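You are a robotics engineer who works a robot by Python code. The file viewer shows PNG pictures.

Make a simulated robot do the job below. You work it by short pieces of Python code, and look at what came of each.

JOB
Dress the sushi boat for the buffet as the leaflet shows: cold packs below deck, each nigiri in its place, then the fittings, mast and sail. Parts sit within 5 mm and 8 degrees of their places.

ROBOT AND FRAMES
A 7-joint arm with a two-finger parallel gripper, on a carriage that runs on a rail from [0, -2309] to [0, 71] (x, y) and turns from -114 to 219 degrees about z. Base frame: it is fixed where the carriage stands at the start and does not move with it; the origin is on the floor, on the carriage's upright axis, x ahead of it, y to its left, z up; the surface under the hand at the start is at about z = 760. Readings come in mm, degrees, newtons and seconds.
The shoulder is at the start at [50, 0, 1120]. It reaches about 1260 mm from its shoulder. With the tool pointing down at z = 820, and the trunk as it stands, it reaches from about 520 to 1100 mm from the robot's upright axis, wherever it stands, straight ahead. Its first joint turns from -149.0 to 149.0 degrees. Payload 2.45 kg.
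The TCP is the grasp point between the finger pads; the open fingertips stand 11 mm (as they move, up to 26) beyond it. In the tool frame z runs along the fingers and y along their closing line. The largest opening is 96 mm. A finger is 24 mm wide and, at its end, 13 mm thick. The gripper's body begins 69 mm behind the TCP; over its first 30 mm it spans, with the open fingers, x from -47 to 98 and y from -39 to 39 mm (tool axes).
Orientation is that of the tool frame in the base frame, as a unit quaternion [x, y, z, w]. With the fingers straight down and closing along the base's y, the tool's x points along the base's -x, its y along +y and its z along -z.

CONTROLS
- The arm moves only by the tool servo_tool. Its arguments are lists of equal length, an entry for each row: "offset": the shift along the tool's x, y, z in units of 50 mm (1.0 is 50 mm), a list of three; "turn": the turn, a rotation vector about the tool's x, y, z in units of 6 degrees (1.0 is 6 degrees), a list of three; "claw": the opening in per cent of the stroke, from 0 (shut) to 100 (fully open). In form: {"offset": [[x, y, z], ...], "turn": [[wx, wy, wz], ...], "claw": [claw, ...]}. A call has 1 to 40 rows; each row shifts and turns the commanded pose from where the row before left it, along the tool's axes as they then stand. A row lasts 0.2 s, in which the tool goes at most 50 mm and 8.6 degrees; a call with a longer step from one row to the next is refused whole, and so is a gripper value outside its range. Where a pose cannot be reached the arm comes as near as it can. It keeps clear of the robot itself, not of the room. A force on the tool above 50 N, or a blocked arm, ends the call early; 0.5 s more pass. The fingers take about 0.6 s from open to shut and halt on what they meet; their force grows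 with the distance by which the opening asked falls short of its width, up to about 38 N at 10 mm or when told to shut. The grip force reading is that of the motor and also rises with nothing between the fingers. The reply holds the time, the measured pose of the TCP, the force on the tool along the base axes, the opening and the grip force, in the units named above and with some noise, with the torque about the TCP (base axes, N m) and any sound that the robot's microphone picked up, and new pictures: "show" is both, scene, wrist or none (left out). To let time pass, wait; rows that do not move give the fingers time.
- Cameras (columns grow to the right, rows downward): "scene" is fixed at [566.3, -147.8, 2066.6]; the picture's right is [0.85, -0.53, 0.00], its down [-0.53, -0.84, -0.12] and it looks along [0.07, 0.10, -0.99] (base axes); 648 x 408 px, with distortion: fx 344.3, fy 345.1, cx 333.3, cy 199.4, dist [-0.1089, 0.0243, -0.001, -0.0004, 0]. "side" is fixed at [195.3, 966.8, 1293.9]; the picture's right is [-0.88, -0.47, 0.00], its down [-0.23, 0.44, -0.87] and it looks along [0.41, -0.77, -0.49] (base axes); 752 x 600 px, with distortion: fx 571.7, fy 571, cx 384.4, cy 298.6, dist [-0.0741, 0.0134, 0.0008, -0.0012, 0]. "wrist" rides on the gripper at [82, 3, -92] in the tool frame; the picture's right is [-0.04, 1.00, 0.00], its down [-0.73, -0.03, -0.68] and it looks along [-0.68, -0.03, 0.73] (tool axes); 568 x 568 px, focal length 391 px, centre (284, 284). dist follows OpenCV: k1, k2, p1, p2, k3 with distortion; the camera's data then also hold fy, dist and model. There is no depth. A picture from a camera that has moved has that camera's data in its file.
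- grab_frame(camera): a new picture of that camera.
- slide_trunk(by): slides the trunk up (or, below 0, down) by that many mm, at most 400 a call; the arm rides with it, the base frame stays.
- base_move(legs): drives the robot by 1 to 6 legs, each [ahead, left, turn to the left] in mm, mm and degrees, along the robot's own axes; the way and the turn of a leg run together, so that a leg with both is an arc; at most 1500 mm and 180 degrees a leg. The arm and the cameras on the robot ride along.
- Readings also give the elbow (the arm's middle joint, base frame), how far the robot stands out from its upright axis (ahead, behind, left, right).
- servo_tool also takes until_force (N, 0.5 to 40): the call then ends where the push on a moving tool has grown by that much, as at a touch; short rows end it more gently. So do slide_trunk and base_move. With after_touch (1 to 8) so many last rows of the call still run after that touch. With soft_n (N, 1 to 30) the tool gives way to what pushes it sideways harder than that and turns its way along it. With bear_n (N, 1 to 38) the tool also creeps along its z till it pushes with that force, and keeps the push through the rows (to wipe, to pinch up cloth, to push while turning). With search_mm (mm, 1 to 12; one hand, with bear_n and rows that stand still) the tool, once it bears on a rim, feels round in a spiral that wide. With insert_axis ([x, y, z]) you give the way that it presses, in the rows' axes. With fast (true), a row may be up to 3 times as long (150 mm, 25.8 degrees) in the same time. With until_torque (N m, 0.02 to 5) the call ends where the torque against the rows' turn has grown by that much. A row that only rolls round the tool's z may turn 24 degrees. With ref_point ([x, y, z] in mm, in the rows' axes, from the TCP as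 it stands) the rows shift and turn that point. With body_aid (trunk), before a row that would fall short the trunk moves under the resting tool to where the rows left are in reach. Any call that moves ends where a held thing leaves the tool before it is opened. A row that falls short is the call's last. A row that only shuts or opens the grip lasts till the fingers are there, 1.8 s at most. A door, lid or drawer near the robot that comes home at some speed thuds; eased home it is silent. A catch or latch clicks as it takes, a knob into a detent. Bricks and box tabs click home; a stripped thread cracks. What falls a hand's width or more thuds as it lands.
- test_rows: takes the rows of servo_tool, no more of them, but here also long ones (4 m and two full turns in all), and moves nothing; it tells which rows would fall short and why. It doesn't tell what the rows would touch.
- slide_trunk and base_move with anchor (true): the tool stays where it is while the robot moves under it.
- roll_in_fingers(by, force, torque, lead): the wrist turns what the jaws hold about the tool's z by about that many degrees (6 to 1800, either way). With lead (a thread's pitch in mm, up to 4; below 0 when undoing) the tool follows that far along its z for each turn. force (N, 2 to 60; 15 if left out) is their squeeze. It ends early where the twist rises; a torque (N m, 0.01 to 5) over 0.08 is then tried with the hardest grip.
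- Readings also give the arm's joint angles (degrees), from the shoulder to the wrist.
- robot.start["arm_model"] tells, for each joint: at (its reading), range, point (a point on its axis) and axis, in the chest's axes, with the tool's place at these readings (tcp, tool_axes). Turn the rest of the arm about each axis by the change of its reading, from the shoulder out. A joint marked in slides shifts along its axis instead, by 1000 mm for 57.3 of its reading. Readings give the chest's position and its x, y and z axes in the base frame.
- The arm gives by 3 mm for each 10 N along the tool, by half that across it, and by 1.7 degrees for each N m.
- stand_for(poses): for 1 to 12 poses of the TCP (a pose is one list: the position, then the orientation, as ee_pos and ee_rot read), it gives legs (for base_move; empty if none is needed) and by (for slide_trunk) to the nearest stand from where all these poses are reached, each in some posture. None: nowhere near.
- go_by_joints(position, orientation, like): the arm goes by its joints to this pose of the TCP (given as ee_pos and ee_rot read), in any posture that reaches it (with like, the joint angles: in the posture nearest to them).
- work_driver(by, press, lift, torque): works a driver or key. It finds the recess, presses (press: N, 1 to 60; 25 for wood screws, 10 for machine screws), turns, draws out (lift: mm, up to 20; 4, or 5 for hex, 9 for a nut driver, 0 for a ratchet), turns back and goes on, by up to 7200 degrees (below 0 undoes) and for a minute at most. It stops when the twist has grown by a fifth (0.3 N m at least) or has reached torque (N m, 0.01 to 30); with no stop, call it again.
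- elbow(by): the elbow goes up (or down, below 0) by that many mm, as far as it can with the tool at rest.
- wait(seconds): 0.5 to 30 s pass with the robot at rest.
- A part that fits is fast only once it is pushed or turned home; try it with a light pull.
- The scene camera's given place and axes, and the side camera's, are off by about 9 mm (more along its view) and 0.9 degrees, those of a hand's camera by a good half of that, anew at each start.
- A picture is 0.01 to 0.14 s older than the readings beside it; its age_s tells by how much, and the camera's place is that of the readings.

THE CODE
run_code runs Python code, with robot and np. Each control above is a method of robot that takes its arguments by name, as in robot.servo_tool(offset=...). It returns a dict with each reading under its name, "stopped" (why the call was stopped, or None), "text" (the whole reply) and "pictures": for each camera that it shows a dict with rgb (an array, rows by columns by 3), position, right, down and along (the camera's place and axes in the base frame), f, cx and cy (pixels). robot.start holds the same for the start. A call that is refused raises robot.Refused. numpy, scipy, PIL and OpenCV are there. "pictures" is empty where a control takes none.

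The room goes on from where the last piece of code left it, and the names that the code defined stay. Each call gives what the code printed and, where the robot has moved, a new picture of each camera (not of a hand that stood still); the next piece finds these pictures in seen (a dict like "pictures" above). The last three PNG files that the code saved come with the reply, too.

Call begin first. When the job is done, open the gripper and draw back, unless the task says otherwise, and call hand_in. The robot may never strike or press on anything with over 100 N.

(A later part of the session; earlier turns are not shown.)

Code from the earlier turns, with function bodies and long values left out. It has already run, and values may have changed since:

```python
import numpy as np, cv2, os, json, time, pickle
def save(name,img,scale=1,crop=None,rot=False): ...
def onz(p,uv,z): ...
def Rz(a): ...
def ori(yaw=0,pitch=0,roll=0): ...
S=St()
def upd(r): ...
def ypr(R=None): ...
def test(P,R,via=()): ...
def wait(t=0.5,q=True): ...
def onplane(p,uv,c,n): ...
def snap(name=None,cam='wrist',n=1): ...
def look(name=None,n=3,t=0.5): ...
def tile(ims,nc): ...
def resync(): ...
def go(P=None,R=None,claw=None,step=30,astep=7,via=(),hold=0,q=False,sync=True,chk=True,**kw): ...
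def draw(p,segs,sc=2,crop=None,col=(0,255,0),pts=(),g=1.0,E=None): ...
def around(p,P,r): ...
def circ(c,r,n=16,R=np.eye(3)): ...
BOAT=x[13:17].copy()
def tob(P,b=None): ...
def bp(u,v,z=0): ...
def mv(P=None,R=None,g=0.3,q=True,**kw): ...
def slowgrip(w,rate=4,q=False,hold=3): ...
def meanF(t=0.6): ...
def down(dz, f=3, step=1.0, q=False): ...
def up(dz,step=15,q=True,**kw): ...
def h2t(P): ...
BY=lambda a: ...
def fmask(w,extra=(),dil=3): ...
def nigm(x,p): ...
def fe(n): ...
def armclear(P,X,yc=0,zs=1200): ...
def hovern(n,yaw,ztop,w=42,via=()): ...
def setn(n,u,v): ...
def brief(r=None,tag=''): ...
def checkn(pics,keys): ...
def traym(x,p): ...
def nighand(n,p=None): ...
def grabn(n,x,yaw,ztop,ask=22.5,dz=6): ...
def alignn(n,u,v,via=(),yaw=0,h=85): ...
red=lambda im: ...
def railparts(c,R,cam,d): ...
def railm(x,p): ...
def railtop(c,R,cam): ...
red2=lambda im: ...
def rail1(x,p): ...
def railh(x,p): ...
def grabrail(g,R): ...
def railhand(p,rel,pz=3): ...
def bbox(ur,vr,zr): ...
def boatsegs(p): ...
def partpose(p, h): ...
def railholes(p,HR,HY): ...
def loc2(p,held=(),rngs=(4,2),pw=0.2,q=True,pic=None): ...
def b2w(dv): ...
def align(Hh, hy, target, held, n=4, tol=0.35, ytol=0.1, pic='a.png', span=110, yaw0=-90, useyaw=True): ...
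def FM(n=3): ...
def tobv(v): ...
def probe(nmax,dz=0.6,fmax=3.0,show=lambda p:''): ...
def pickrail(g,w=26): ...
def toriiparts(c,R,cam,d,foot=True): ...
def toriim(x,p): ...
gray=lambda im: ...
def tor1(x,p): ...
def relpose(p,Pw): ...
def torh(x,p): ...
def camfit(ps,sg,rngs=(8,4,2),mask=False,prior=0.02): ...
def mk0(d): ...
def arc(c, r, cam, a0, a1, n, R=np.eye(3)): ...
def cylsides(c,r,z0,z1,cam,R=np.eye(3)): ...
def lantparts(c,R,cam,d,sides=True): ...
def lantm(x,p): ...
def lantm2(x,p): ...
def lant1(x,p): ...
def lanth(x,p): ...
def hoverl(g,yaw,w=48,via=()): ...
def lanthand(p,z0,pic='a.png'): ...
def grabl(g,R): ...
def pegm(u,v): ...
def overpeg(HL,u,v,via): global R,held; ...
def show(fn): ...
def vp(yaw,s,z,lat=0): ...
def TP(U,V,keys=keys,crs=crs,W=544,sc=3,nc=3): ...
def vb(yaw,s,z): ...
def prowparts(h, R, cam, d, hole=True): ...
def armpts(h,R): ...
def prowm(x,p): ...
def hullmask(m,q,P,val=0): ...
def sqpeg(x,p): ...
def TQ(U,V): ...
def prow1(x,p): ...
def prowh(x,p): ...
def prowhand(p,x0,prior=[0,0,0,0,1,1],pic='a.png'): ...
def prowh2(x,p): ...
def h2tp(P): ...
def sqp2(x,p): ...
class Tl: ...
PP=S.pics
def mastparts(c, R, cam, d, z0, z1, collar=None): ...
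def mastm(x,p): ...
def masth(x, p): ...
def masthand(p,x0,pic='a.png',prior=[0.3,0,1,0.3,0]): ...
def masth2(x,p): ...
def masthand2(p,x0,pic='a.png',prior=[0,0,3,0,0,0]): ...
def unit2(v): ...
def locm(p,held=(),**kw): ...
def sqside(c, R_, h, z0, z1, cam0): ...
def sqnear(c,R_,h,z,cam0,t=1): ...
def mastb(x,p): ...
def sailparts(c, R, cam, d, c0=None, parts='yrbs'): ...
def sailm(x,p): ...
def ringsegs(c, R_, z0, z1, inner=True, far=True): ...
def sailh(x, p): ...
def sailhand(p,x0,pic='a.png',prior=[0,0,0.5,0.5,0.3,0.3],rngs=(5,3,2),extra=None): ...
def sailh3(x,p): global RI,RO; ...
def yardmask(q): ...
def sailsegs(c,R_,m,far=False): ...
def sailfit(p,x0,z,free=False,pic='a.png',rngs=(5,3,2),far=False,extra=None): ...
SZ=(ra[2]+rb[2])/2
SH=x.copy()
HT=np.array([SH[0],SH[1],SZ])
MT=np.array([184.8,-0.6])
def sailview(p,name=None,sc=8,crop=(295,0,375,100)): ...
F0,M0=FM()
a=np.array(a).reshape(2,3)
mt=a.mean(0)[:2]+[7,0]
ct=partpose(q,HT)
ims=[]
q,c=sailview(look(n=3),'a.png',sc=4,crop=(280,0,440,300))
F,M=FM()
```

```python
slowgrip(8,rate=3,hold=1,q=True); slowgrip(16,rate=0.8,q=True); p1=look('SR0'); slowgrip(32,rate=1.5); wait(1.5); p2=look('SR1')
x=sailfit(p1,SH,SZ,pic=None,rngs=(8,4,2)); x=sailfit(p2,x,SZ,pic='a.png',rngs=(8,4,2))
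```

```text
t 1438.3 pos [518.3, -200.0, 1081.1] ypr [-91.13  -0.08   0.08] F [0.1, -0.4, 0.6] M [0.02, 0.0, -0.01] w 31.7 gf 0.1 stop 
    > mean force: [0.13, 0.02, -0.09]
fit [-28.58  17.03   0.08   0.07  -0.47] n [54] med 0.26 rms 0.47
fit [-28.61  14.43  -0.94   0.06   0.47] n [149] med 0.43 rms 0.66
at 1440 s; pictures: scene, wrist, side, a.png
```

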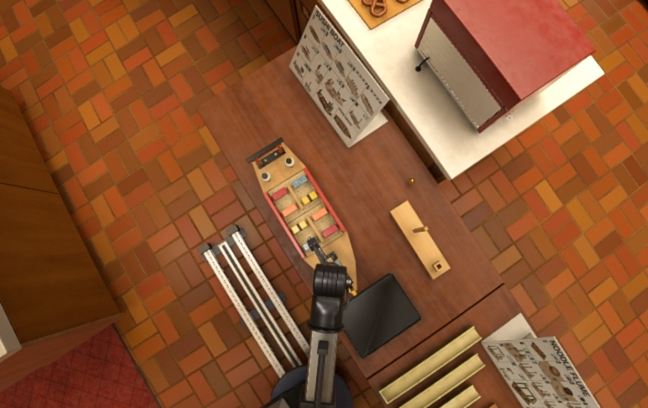

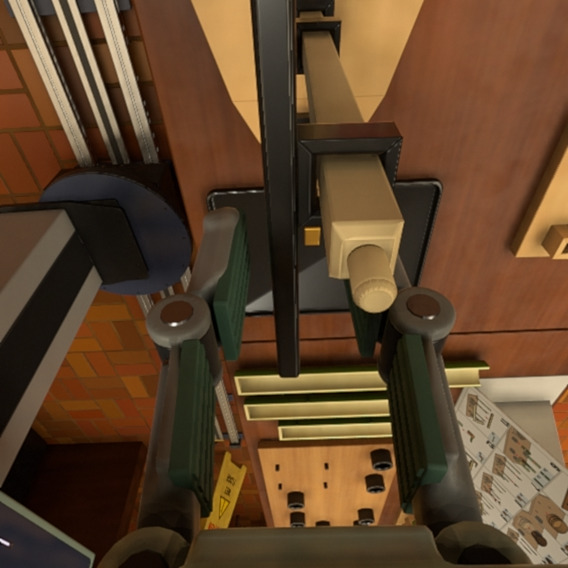

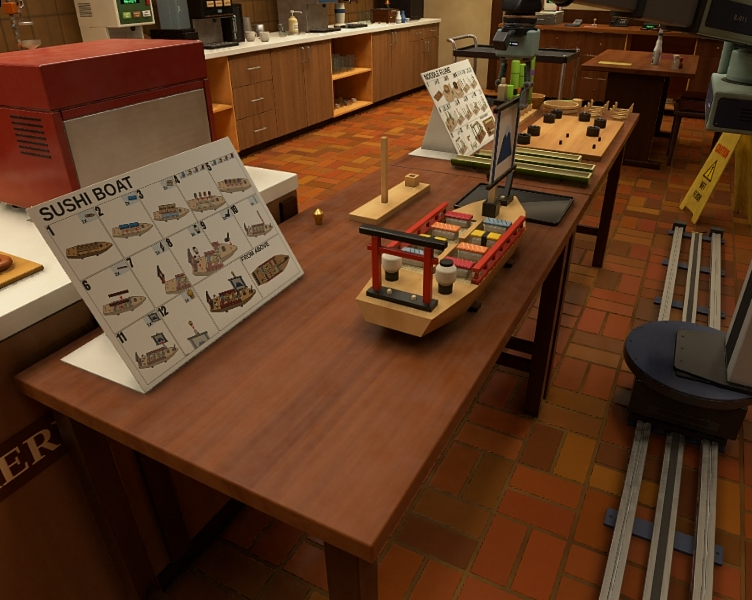

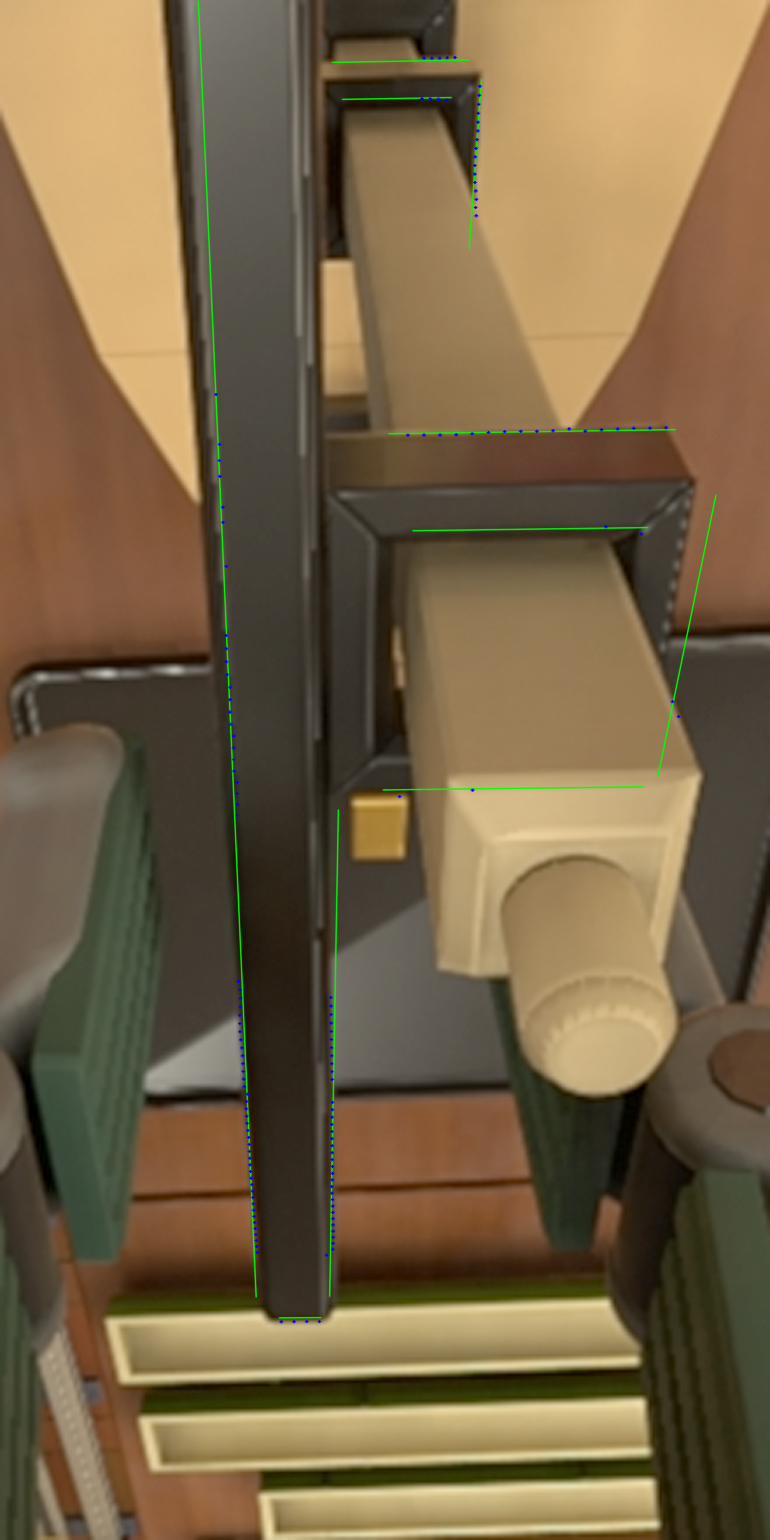

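```python
held=()
def mastc(x,p):
    # x: foot u,v, top u,v (at the shoulder), shoulder height
    f=bp(x[0],x[1],0); c=bp(x[2],x[3],x[4]); z=(c-f)/np.linalg.norm(c-f); xx=Rz(BOAT[2])[:,0]; xx=xx-z*(xx@z); xx/=np.linalg.norm(xx); R_=np.c_[xx,np.cross(z,xx),z]
    c0=Rz(-BOAT[2])@(p['position']-bp(185,-2,0))
    return sqside(c,R_,7,-24,-1,c0)+sqside(c,R_,7,-170,-50,c0)+sqnear(c,R_,7,0,c0)+[s[:2] for s in arc(c+z*13.0,3.9,p['position'],120,240,4,R_)][:0]
def sailocc():
    return [bbox([96,274],[-28,-11],[83,247]),bbox([171,199],[-18,14],[230,247]),bbox([171,199],[-16,14],[76,97]),bbox([175,195],[-14,10],[32,290])]
def locs(p,held=(),**kw):
    n=len(S.occ); S.occ=S.occ+sailocc()
    try: o=loc2(p,held,**kw)
    finally: S.occ=S.occ[:n]
    o['mask']=fmask(p['w'],held,dil=1); return o
wait(5); p3=look('SR2'); d=np.abs(p3['rgb'].astype(float)-p2['rgb']).mean(2); print('change',d[120:320,260:420].mean(),d[400:500,400:560].mean())
mv(S.cp+Rz(-91)@[1.5,-2,0],S.cR,g=0,chk=False)
r=go(S.cp+[0,0,45],S.cR,sync=False,step=3,until_force=2,chk=False); up(40,step=8)
mv(bp(175,5,345),BY(-90),claw=100); a=look('SM0',n=4)
mv(bp(150,45,345),BY(-110)); b=look('SM1',n=4)
mv(bp(185,-10,345),BY(0)); c_=look('SM2',n=4)
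mv(bp(200,10,345),BY(90)); d_=look('SM3',n=4)
Ls=[locs(k,q=False) for k in (a,b,c_,d_)]
t1=Tl([(k,bp(185,-3,278)) for k in Ls],7,45,2,'a.png'); print(t1.cr)
save('b.png',tile([draw(k,boatsegs(k)[0],1.4,E=k['E']) for k in Ls],2))
```

```text
change 2.38815625 3.361770833333333
 t 1450.1 pos [517.0, -201.6, 1125.3] ypr [-91.13  -0.08   0.08] F [-0.5, 0.1, 0.9] M [0.0, 0.0, 0.01] w 31.7 gf 0.0 stop 
loc d [-0.69 -0.89 -0.51 -0.11  0.3  -0.19] n 90 med 0.03
loc d [ 0.1  -0.33 -0.6  -0.07 -0.   -0.57] n 157 med 0.05
loc d [ 0.22  0.76 -0.7  -0.07 -0.02  0.38] n 128 med 0.16
loc d [ 0.01  0.34 -0.63 -0.36 -0.09 -0.35] n 177 med 0.17
[(230, 159, 320, 249), (182, 225, 272, 315), (248, 149, 338, 239), (277, 164, 367, 254)]
at 1465 s; pictures: scene, wrist, side, a.png, b.png
```

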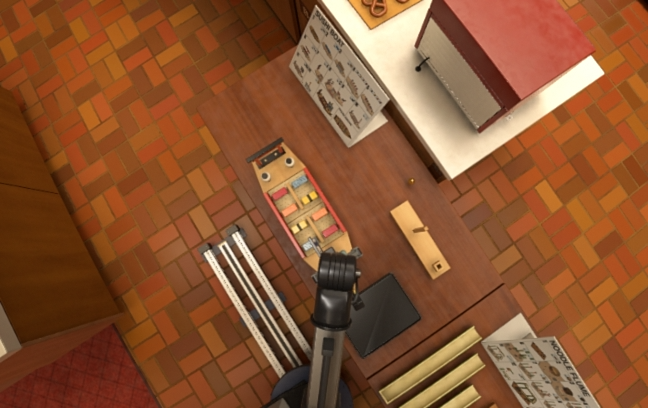

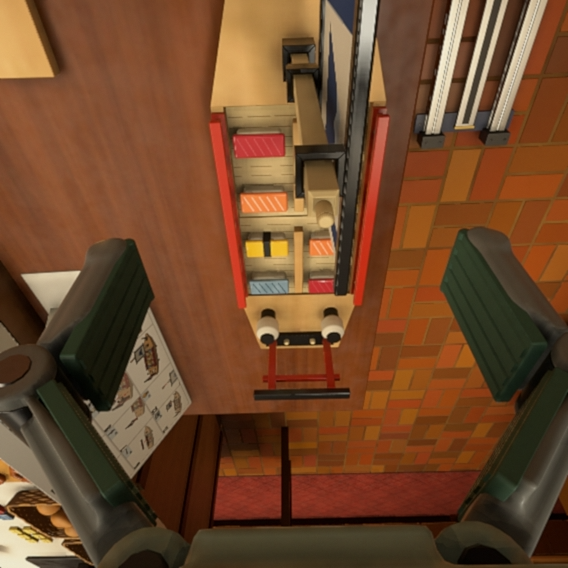

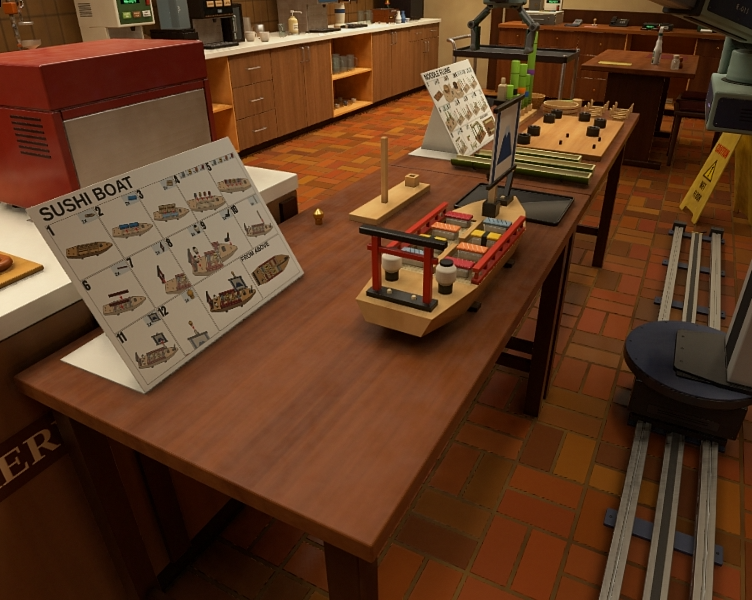

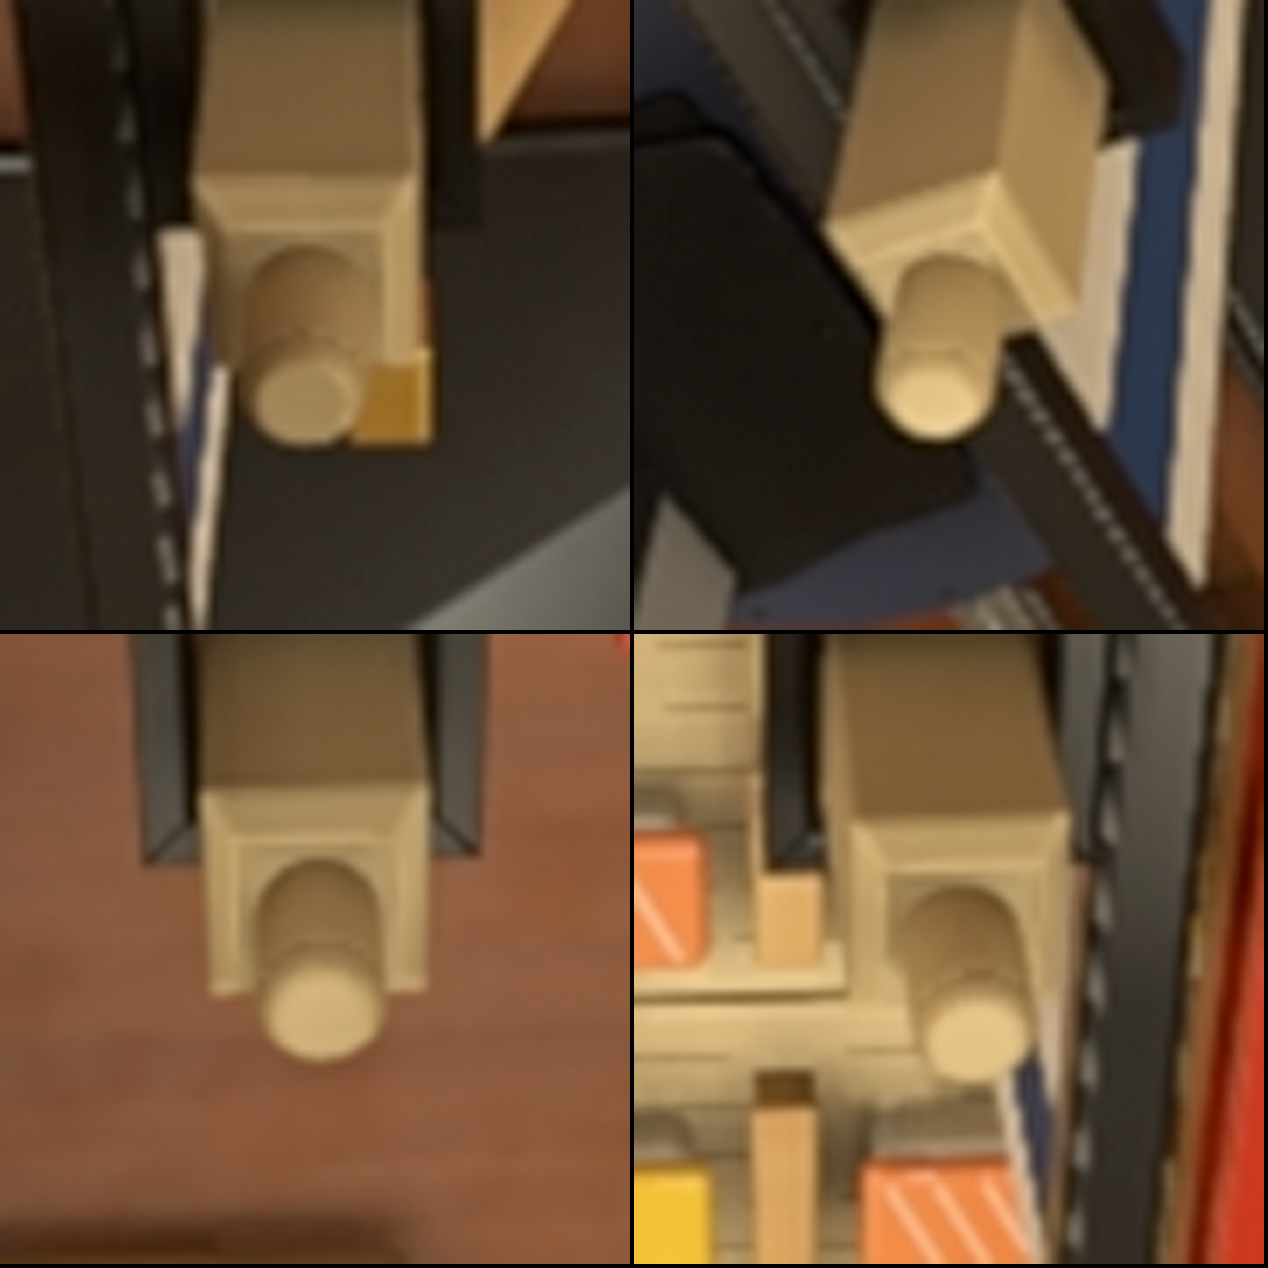

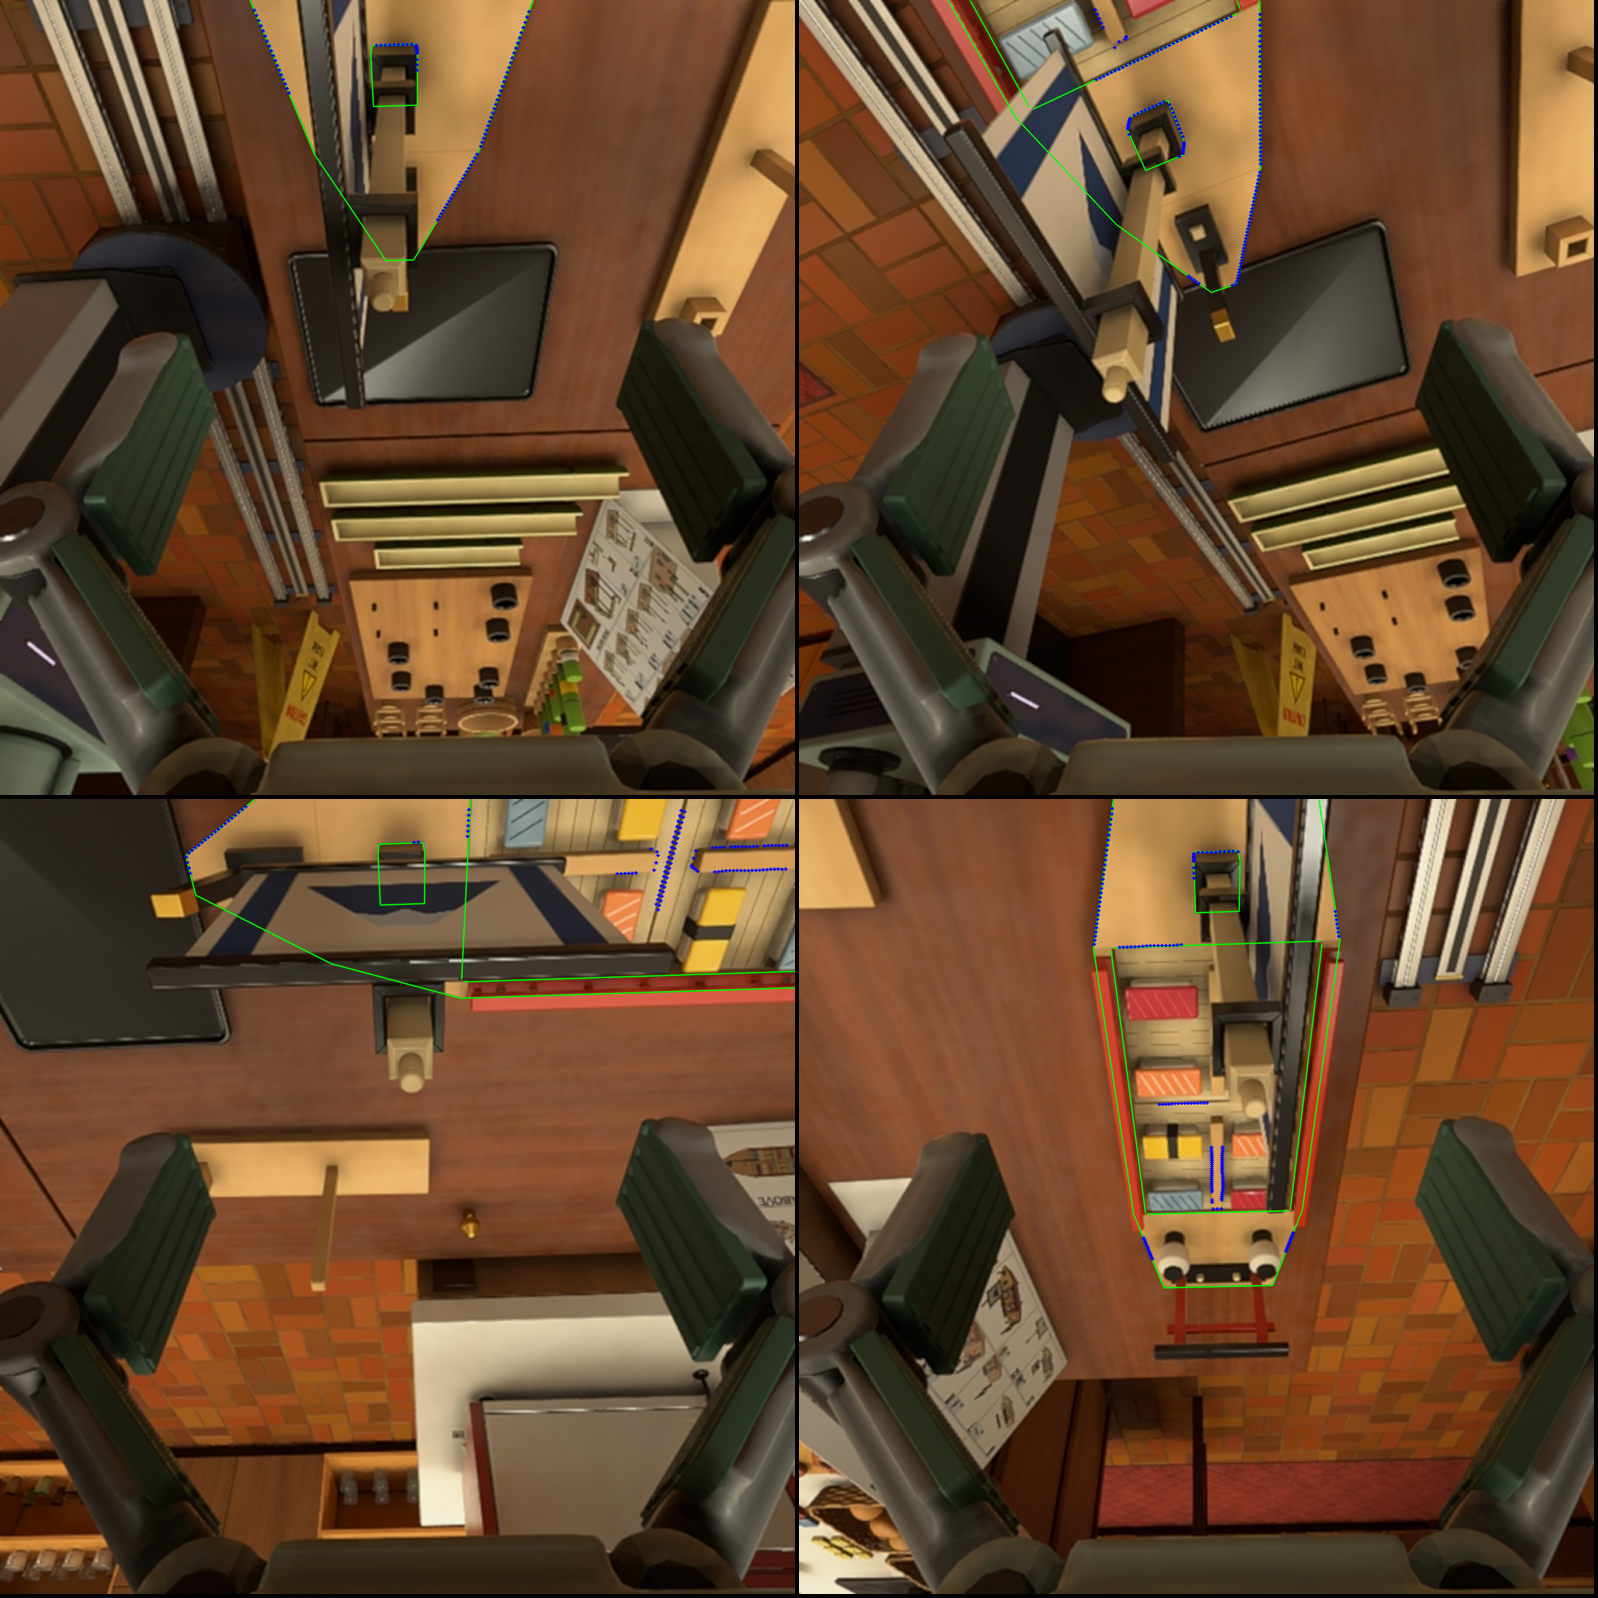

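```python
o=t1.tri({'pin':[(304,402),(935,403),(323,1017),(974,1043)],
 'sh(-u,-v)':[(192,180),(827,226),(430,785)],'sh(-u,+v)':[(420,174),(997,174),(428,990)],'sh(+u,-v)':[(200,792),(1067,814)]},f=tob)
for k,uv in zip(Ls,[(304,402),(935,403),(323,1017),(974,1043)]): print(tob(onz(*t1(*uv),BOAT[3]+286.5)))
```

```text
pin [184.88  -3.74 286.87] 1.07
sh(-u,-v) [178.21 -10.77 271.42] 0.8
sh(-u,+v) [178.1    3.4  271.85] 0.68
sh(+u,-v) [191.73 -10.79 271.71] 0.71
[185.5   -3.79 286.5 ]
[185.05  -3.51 286.5 ]
[184.92  -4.02 286.5 ]
[184.16  -3.73 286.5 ]
at 1465 s; pictures: none, as the robot has not moved
```

```python
mv([770,-330,1174],ori(0),via=[(np.array([640,-230,1180.]),ori(45))])
r=upd(robot.base_move(legs=[[0,170,0]])); brief(r); wait(0.5); resync(); print(r['robot x, y, heading'],r['chest position'],S.cp,ypr(S.cR))
def armgap(P):
    sh=np.array(S.last['chest position'])+50*np.array(S.last['chest axes'][0]); w=np.array(P,float)+[0,0,216]; d=w-sh; L=np.linalg.norm(d); d/=L
    side=np.cross([0,0,1],d); side/=np.linalg.norm(side); upv=np.cross(d,side); o=[]
    for X in [bp(u,-22,245) for u in np.linspace(98,272,12)]+[bp(185,-4,315),np.array([845,-262,946.])]:
        e=X-sh; t=e@d
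        if t<L+50: o.append((round(float(np.hypot(max(abs(e@side)-40,0),max(abs(e@upv)-48,0)))),round(float(e@side)),round(float(e@upv))))
    return L.round(),min(o)
FC=np.array([941.4,-100.9])
for P in ([900,-115,860],[935,-103,840],[941.4,-100.9,800]): print(P,armgap(P),test(P,ori(20),via=[(np.array([900,-130,1100.]),ori(20))]))
```

```text
t 1470.4 pos [768.8, -162.7, 1173.5] ypr [-0.12  0.23 -0.34] F [0.2, 0.2, 0.7] M [-0.01, -0.03, -0.05] w 95.7 gf 0.0 stop 
[4.1, -610.6, 1.5] [-0.3, -612.2, 1200.0] [ 769.73 -161.89 1174.35] [-0.08  0.23 -0.36]
[900, -115, 860] (np.float64(992.0), (32, 72, -53)) every row is in reach
[935, -103, 840] (np.float64(1030.0), (36, 76, -44)) every row is in reach
[941.4, -100.9, 800] (np.float64(1043.0), (37, 77, -22)) every row is in reach
at 1471 s; pictures: scene, wrist, side
```

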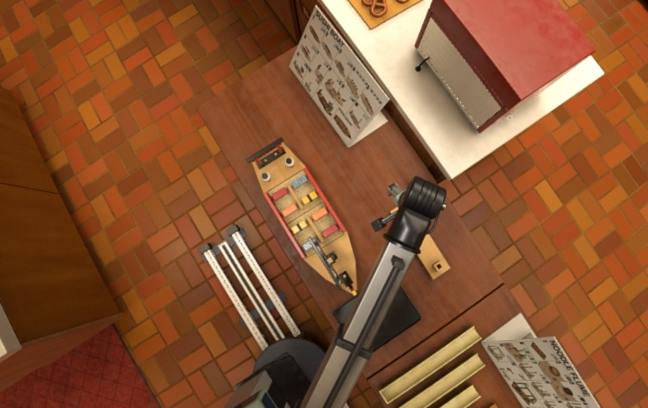

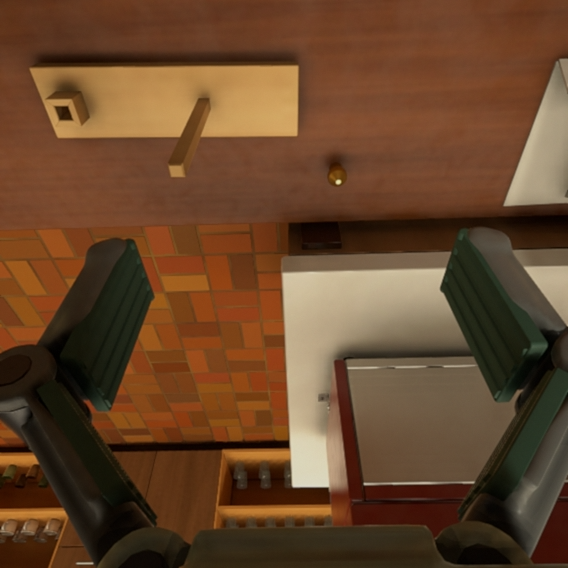

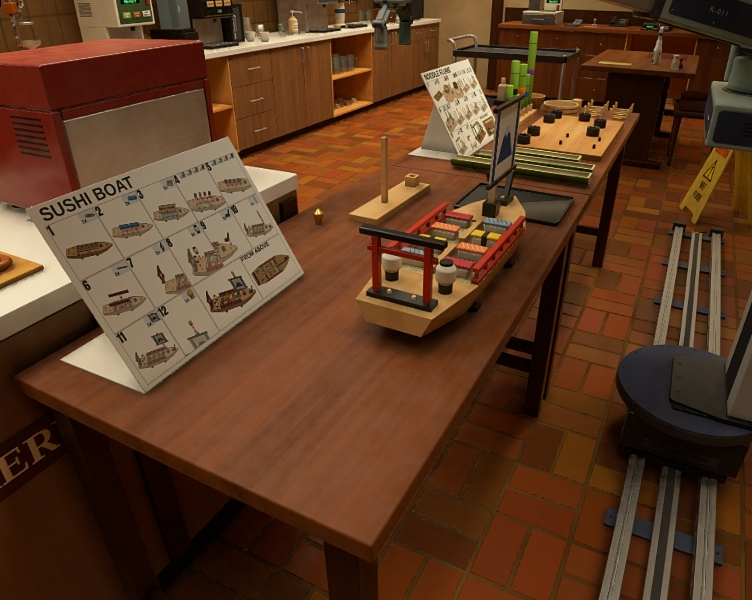

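```python
mv([925,-108,965],ori(20),via=[(np.array([915,-125,1130.]),ori(20))],step=20); look('F0'); brief(); print(armgap(S.cp),S.last['chest position'],S.last['joint angles'])
sc=snap(cam='scene',n=4); sd=snap(cam='side',n=4)
save('a.png',draw(sc,[(bp(98,-21,244),bp(272,-21,244))],6,(270,200,470,350)))
save('b.png',draw(sd,[],3,(330,0,700,260)))
```

```text
t 1476.6 pos [925.7, -110.7, 965.6] ypr [19.81  0.19 -0.27] F [0.3, 0.0, 0.1] M [0.01, -0.05, 0.0] w 95.7 gf 0.1 stop 
    > mean force: [0.23, 0.12, 0.0]
(np.float64(1009.0), (76, 76, -115)) [0.5, -612.3, 1200.8] [-28.5, 88.9, 15.7, 15.7, -0.1, -88.7, 10.0]
at 1477 s; pictures: scene, wrist, side, a.png, b.png
```

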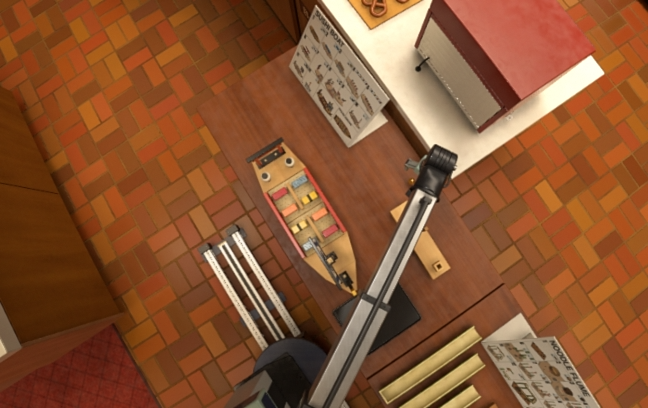

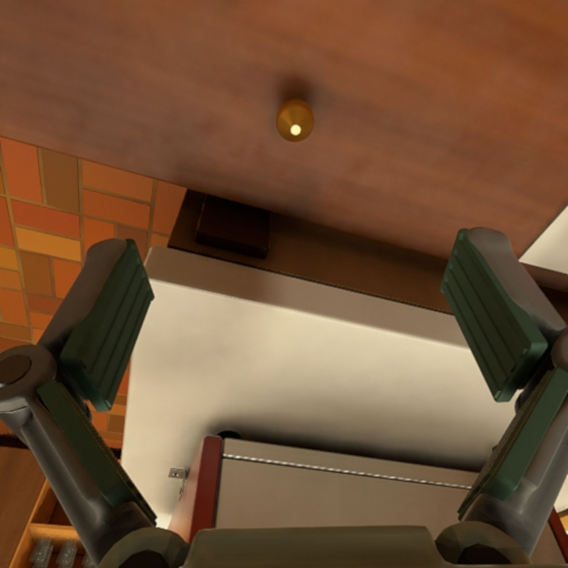

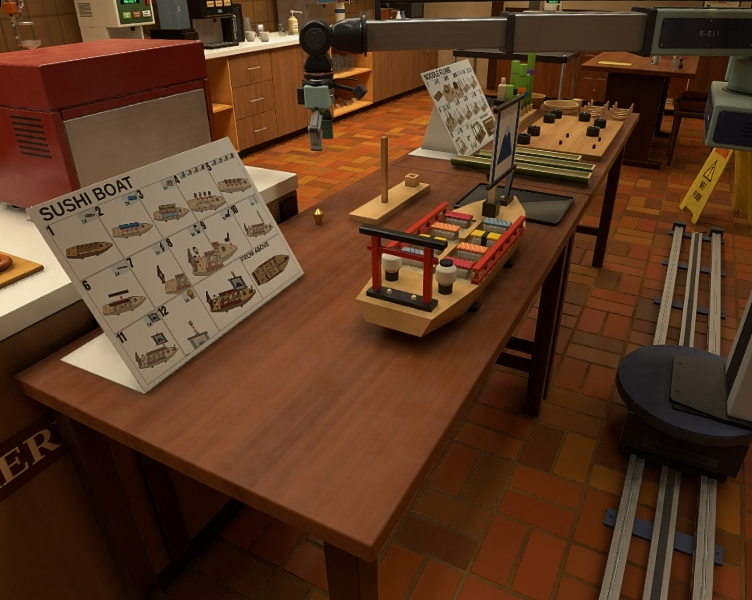

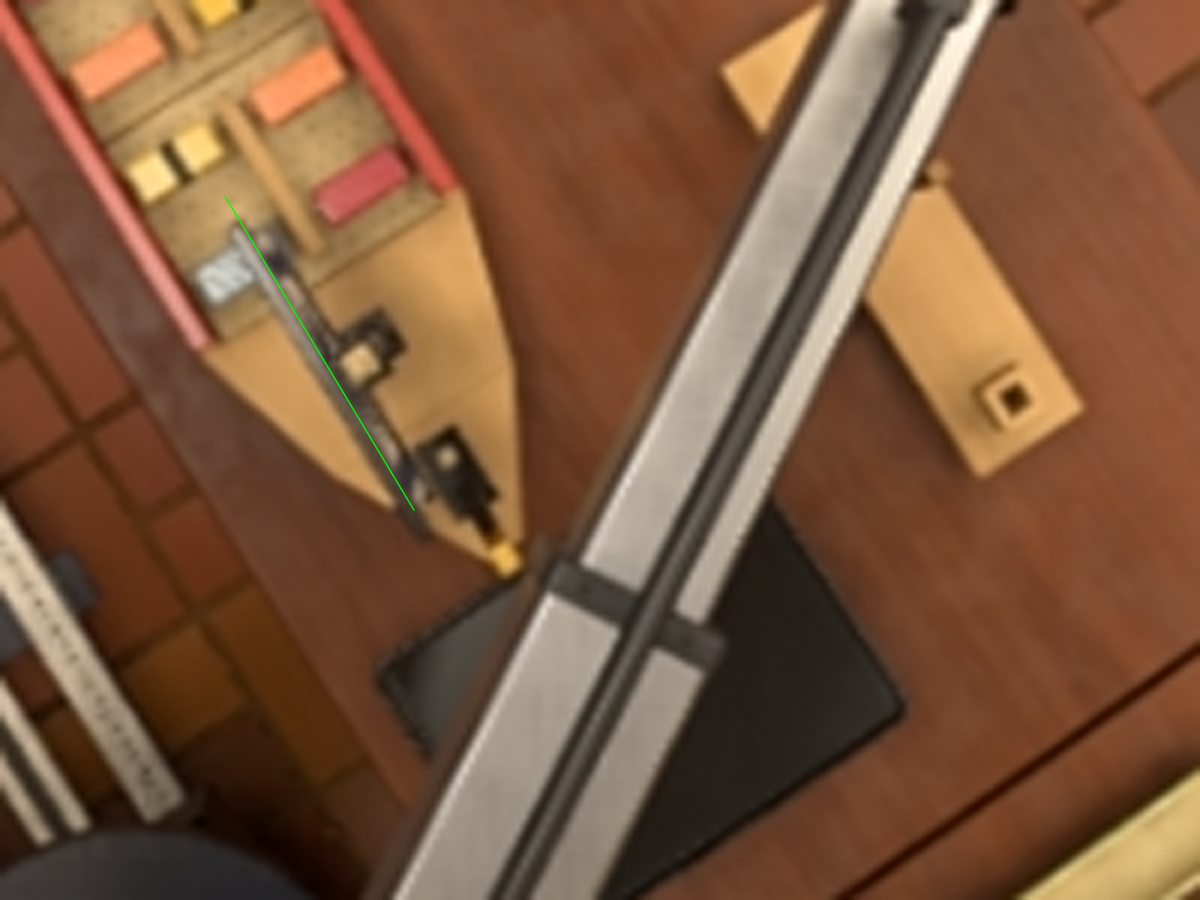

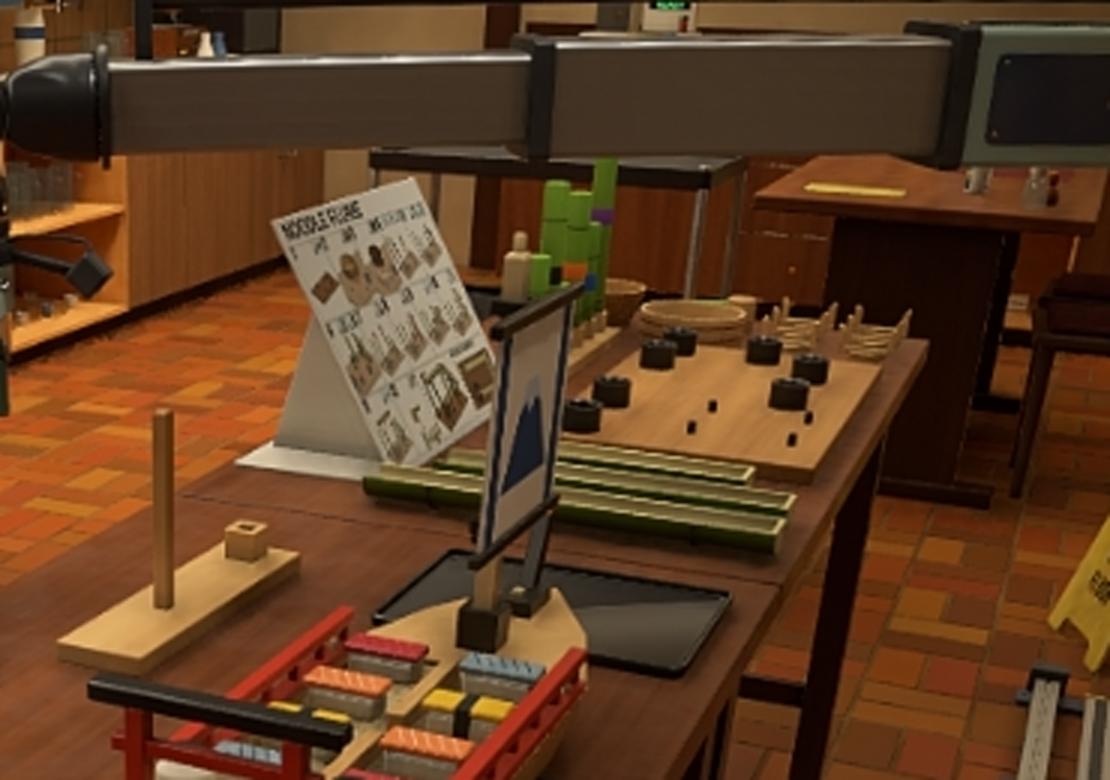

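```python
def fv(yaw,s,z): return np.r_[FC,z]-Rz(yaw)@[s,0,0]
for k,(yaw,s,z) in enumerate([(25,0,850),(25,60,815),(-10,30,830)]):
    P=fv(yaw,s,z); print(armgap(P))
    if armgap(P)[1][0]<28: continue
    mv(P,ori(yaw),step=12); look('F%d'%(k+1),n=5)
brief(); print(S.last['chest position'])
fk=[k for k in ['F1','F2','F3'] if k in PP]
t1=Tl([(PP[k],np.r_[FC,780]) for k in fk]+[(PP[k],np.r_[FC,780]) for k in ['R2','T3','T1']],5,54,3,'a.png',g=0.8)
```

```text
(np.float64(1036.0), (37, 77, -50))
(np.float64(982.0), (34, 74, -25))
(np.float64(1016.0), (26, 66, -37))
 t 1482.7 pos [887.7, -126.6, 815.2] ypr [24.82  0.2  -0.16] F [0.4, -0.2, -0.7] M [-0.03, 0.0, -0.01] w 95.7 gf 0.0 stop 
    > mean force: [0.04, -0.01, 0.23]
[0.5, -612.3, 1200.8]
at 1483 s; pictures: scene, wrist, side, a.png
```

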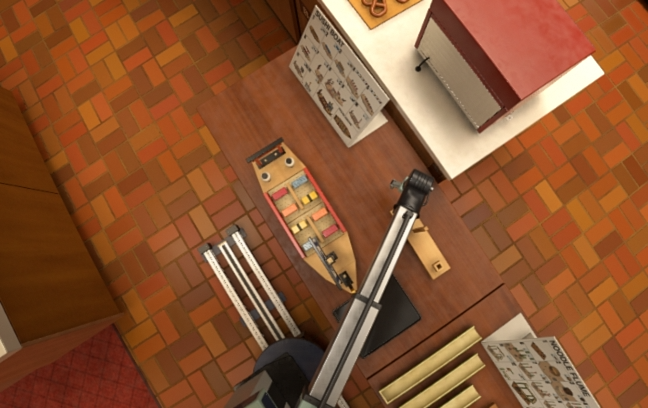

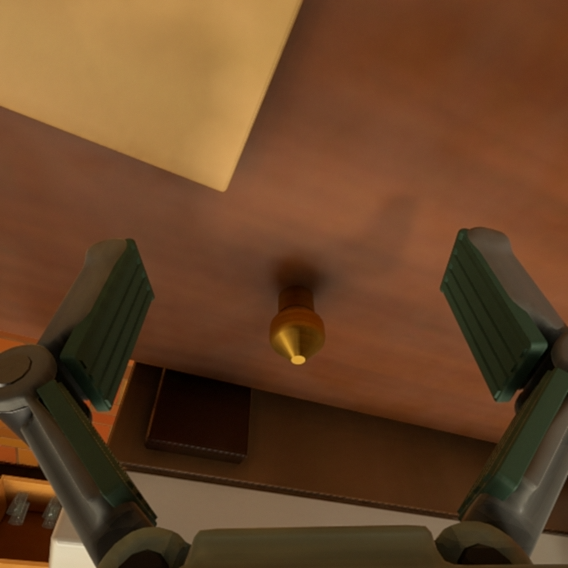

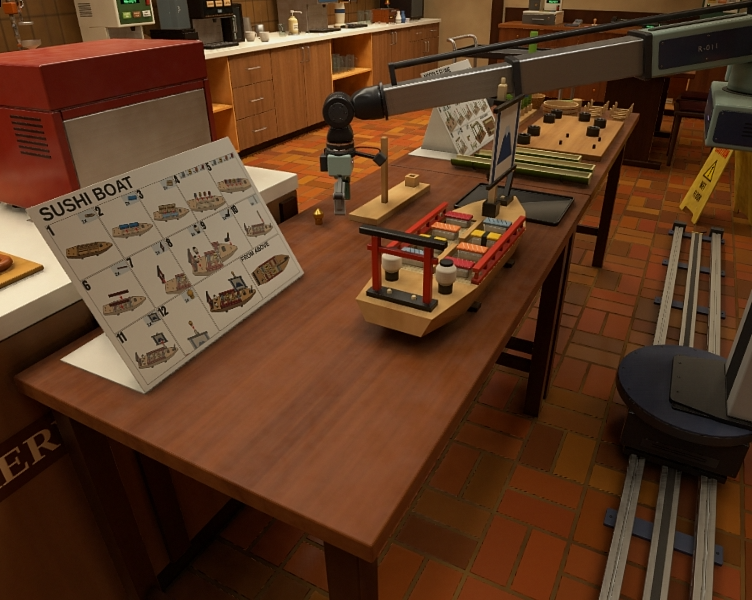

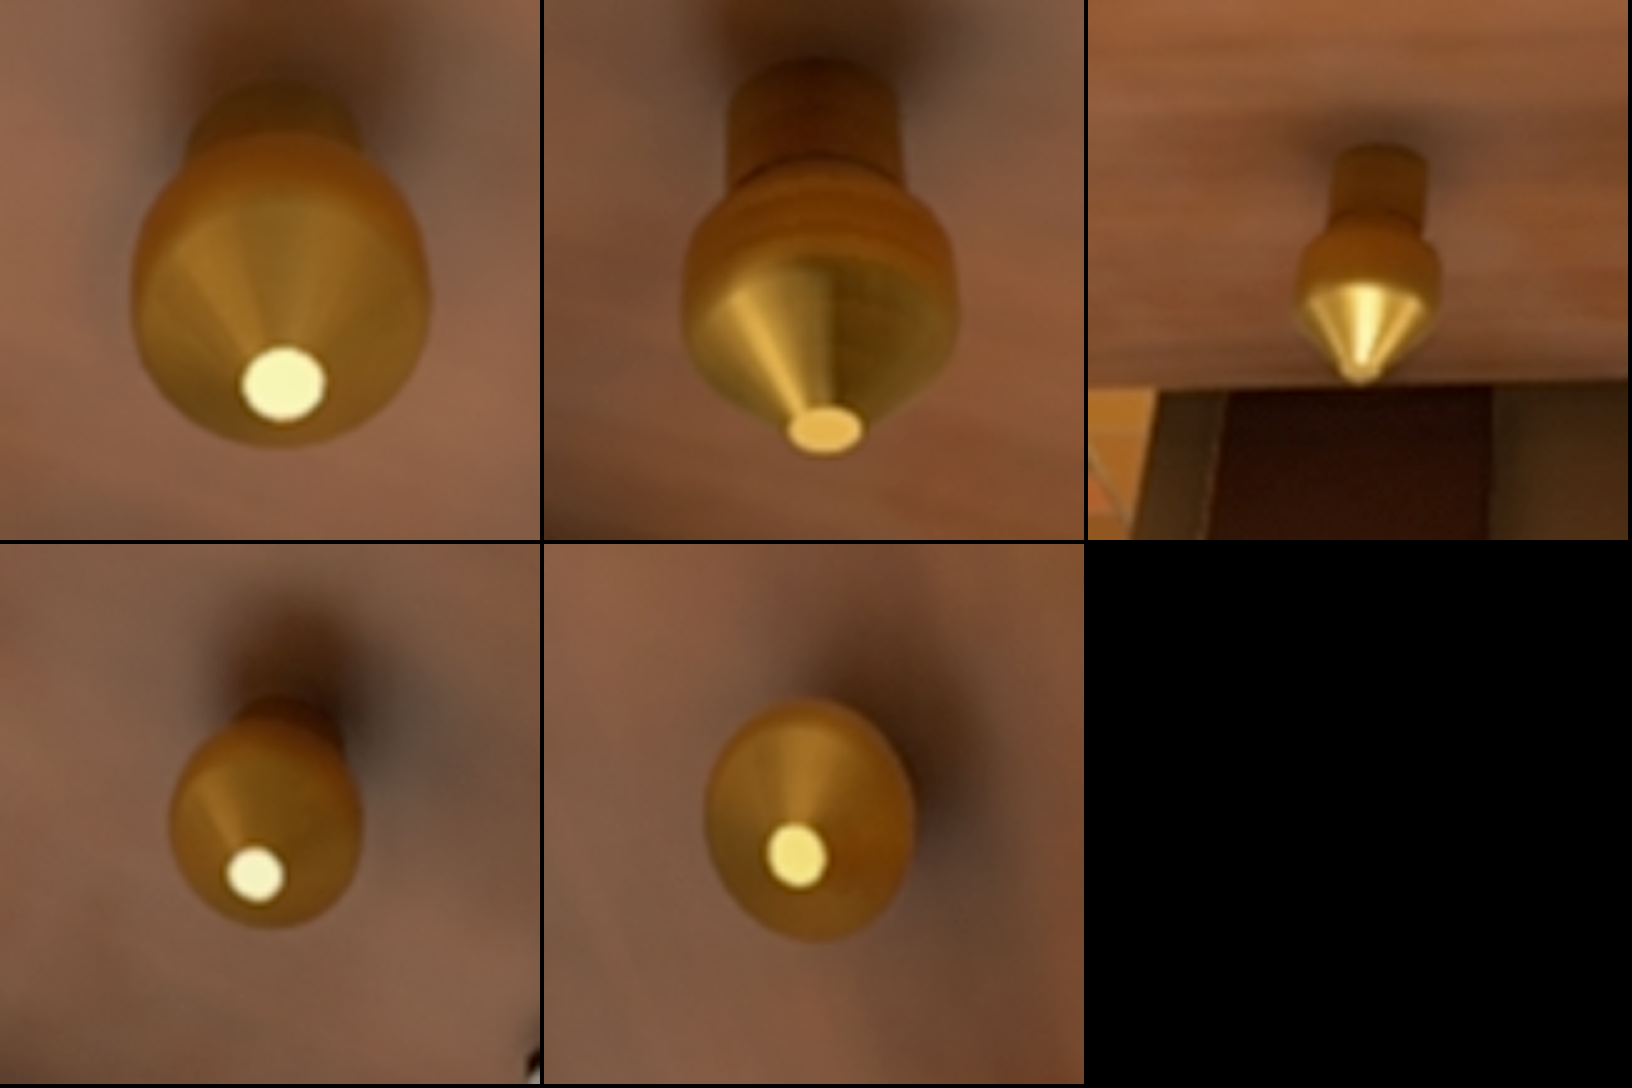

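```python
o=t1.tri({'top':[(283,384),(825,430),(1360,374),(255,874),(797,855)]})
o=t1.tri({'top':[(283,384),(825,430)]}); FT=o['top']
pF=PP['F2']; cam=pF['position']; dirh=unit2(FT-cam)
def onaxisplane(p,uv,r):
    d=unit2(FT-p['position']); return onplane(p,uv,FT-d*r,d)
for nm,uv,r in [('foot base',(815,57),8.5),('foot top',(817,155),8.5),('bulb low edge',(818,170),13),('line',(818,222),13),('cone start',(820,243),13),('cone2',(820,255),12)]:
    print(nm,onaxisplane(*t1(*uv),r))
for nm,uv,r in [('foot base',(1380,143),8.5),('foot top',(1378,213),8.5),('bulb',(1373,228),13),('cone start',(1368,280),13)]:
    print(nm,onaxisplane(*t1(*uv),r))
for nm,a,b in [('foot',(728,130),(902,125)),('bulb',(682,300),(960,295)),('bulb F1',(132,295),(432,290)),('top',(242,384),(325,384))]:
    print(nm,np.linalg.norm(onaxisplane(*t1(*a),0)-onaxisplane(*t1(*b),0)),onaxisplane(*t1(*a),0)[2])
prof=[(8.5,0),(8.5,15),(8,16.5),(13,22),(13,28),(3,38)]
def lathe(c,prof,R=np.eye(3)): return [s[:2] for r,z in prof for s in circ(c+R@[0,0,z],r,24,R)]
c=np.r_[FT[:2],760.]
save('b.png',tile([draw(PP[k],lathe(c,prof),7,around(PP[k],c+[0,0,20],54),g=0.8) for k in ['F1','F2']],2))
```

```text
top [ 942.28 -100.38  797.03] 1.26
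top [ 942.11 -100.4   797.14] 0.09
foot base [ 934.28 -103.76  758.73]
foot top [ 934.37 -103.93  772.11]
bulb low edge [ 930.31 -105.88  778.32]
line [ 930.39 -106.04  784.56]
cone start [ 930.35 -105.95  787.  ]
cone2 [ 931.27 -105.55  787.49]
foot base [933.75 -98.86 758.48]
foot top [933.92 -97.93 772.26]
bulb [929.39 -97.69 777.65]
cone start [929.4  -97.61 787.18]
foot 17.56239666450946 759.9474731786178
bulb 25.747152016584742 781.9434028394782
bulb F1 25.835955597246183 781.1110201548931
top 6.688987741589361 796.8128599153396
at 1483 s; pictures: b.png
```

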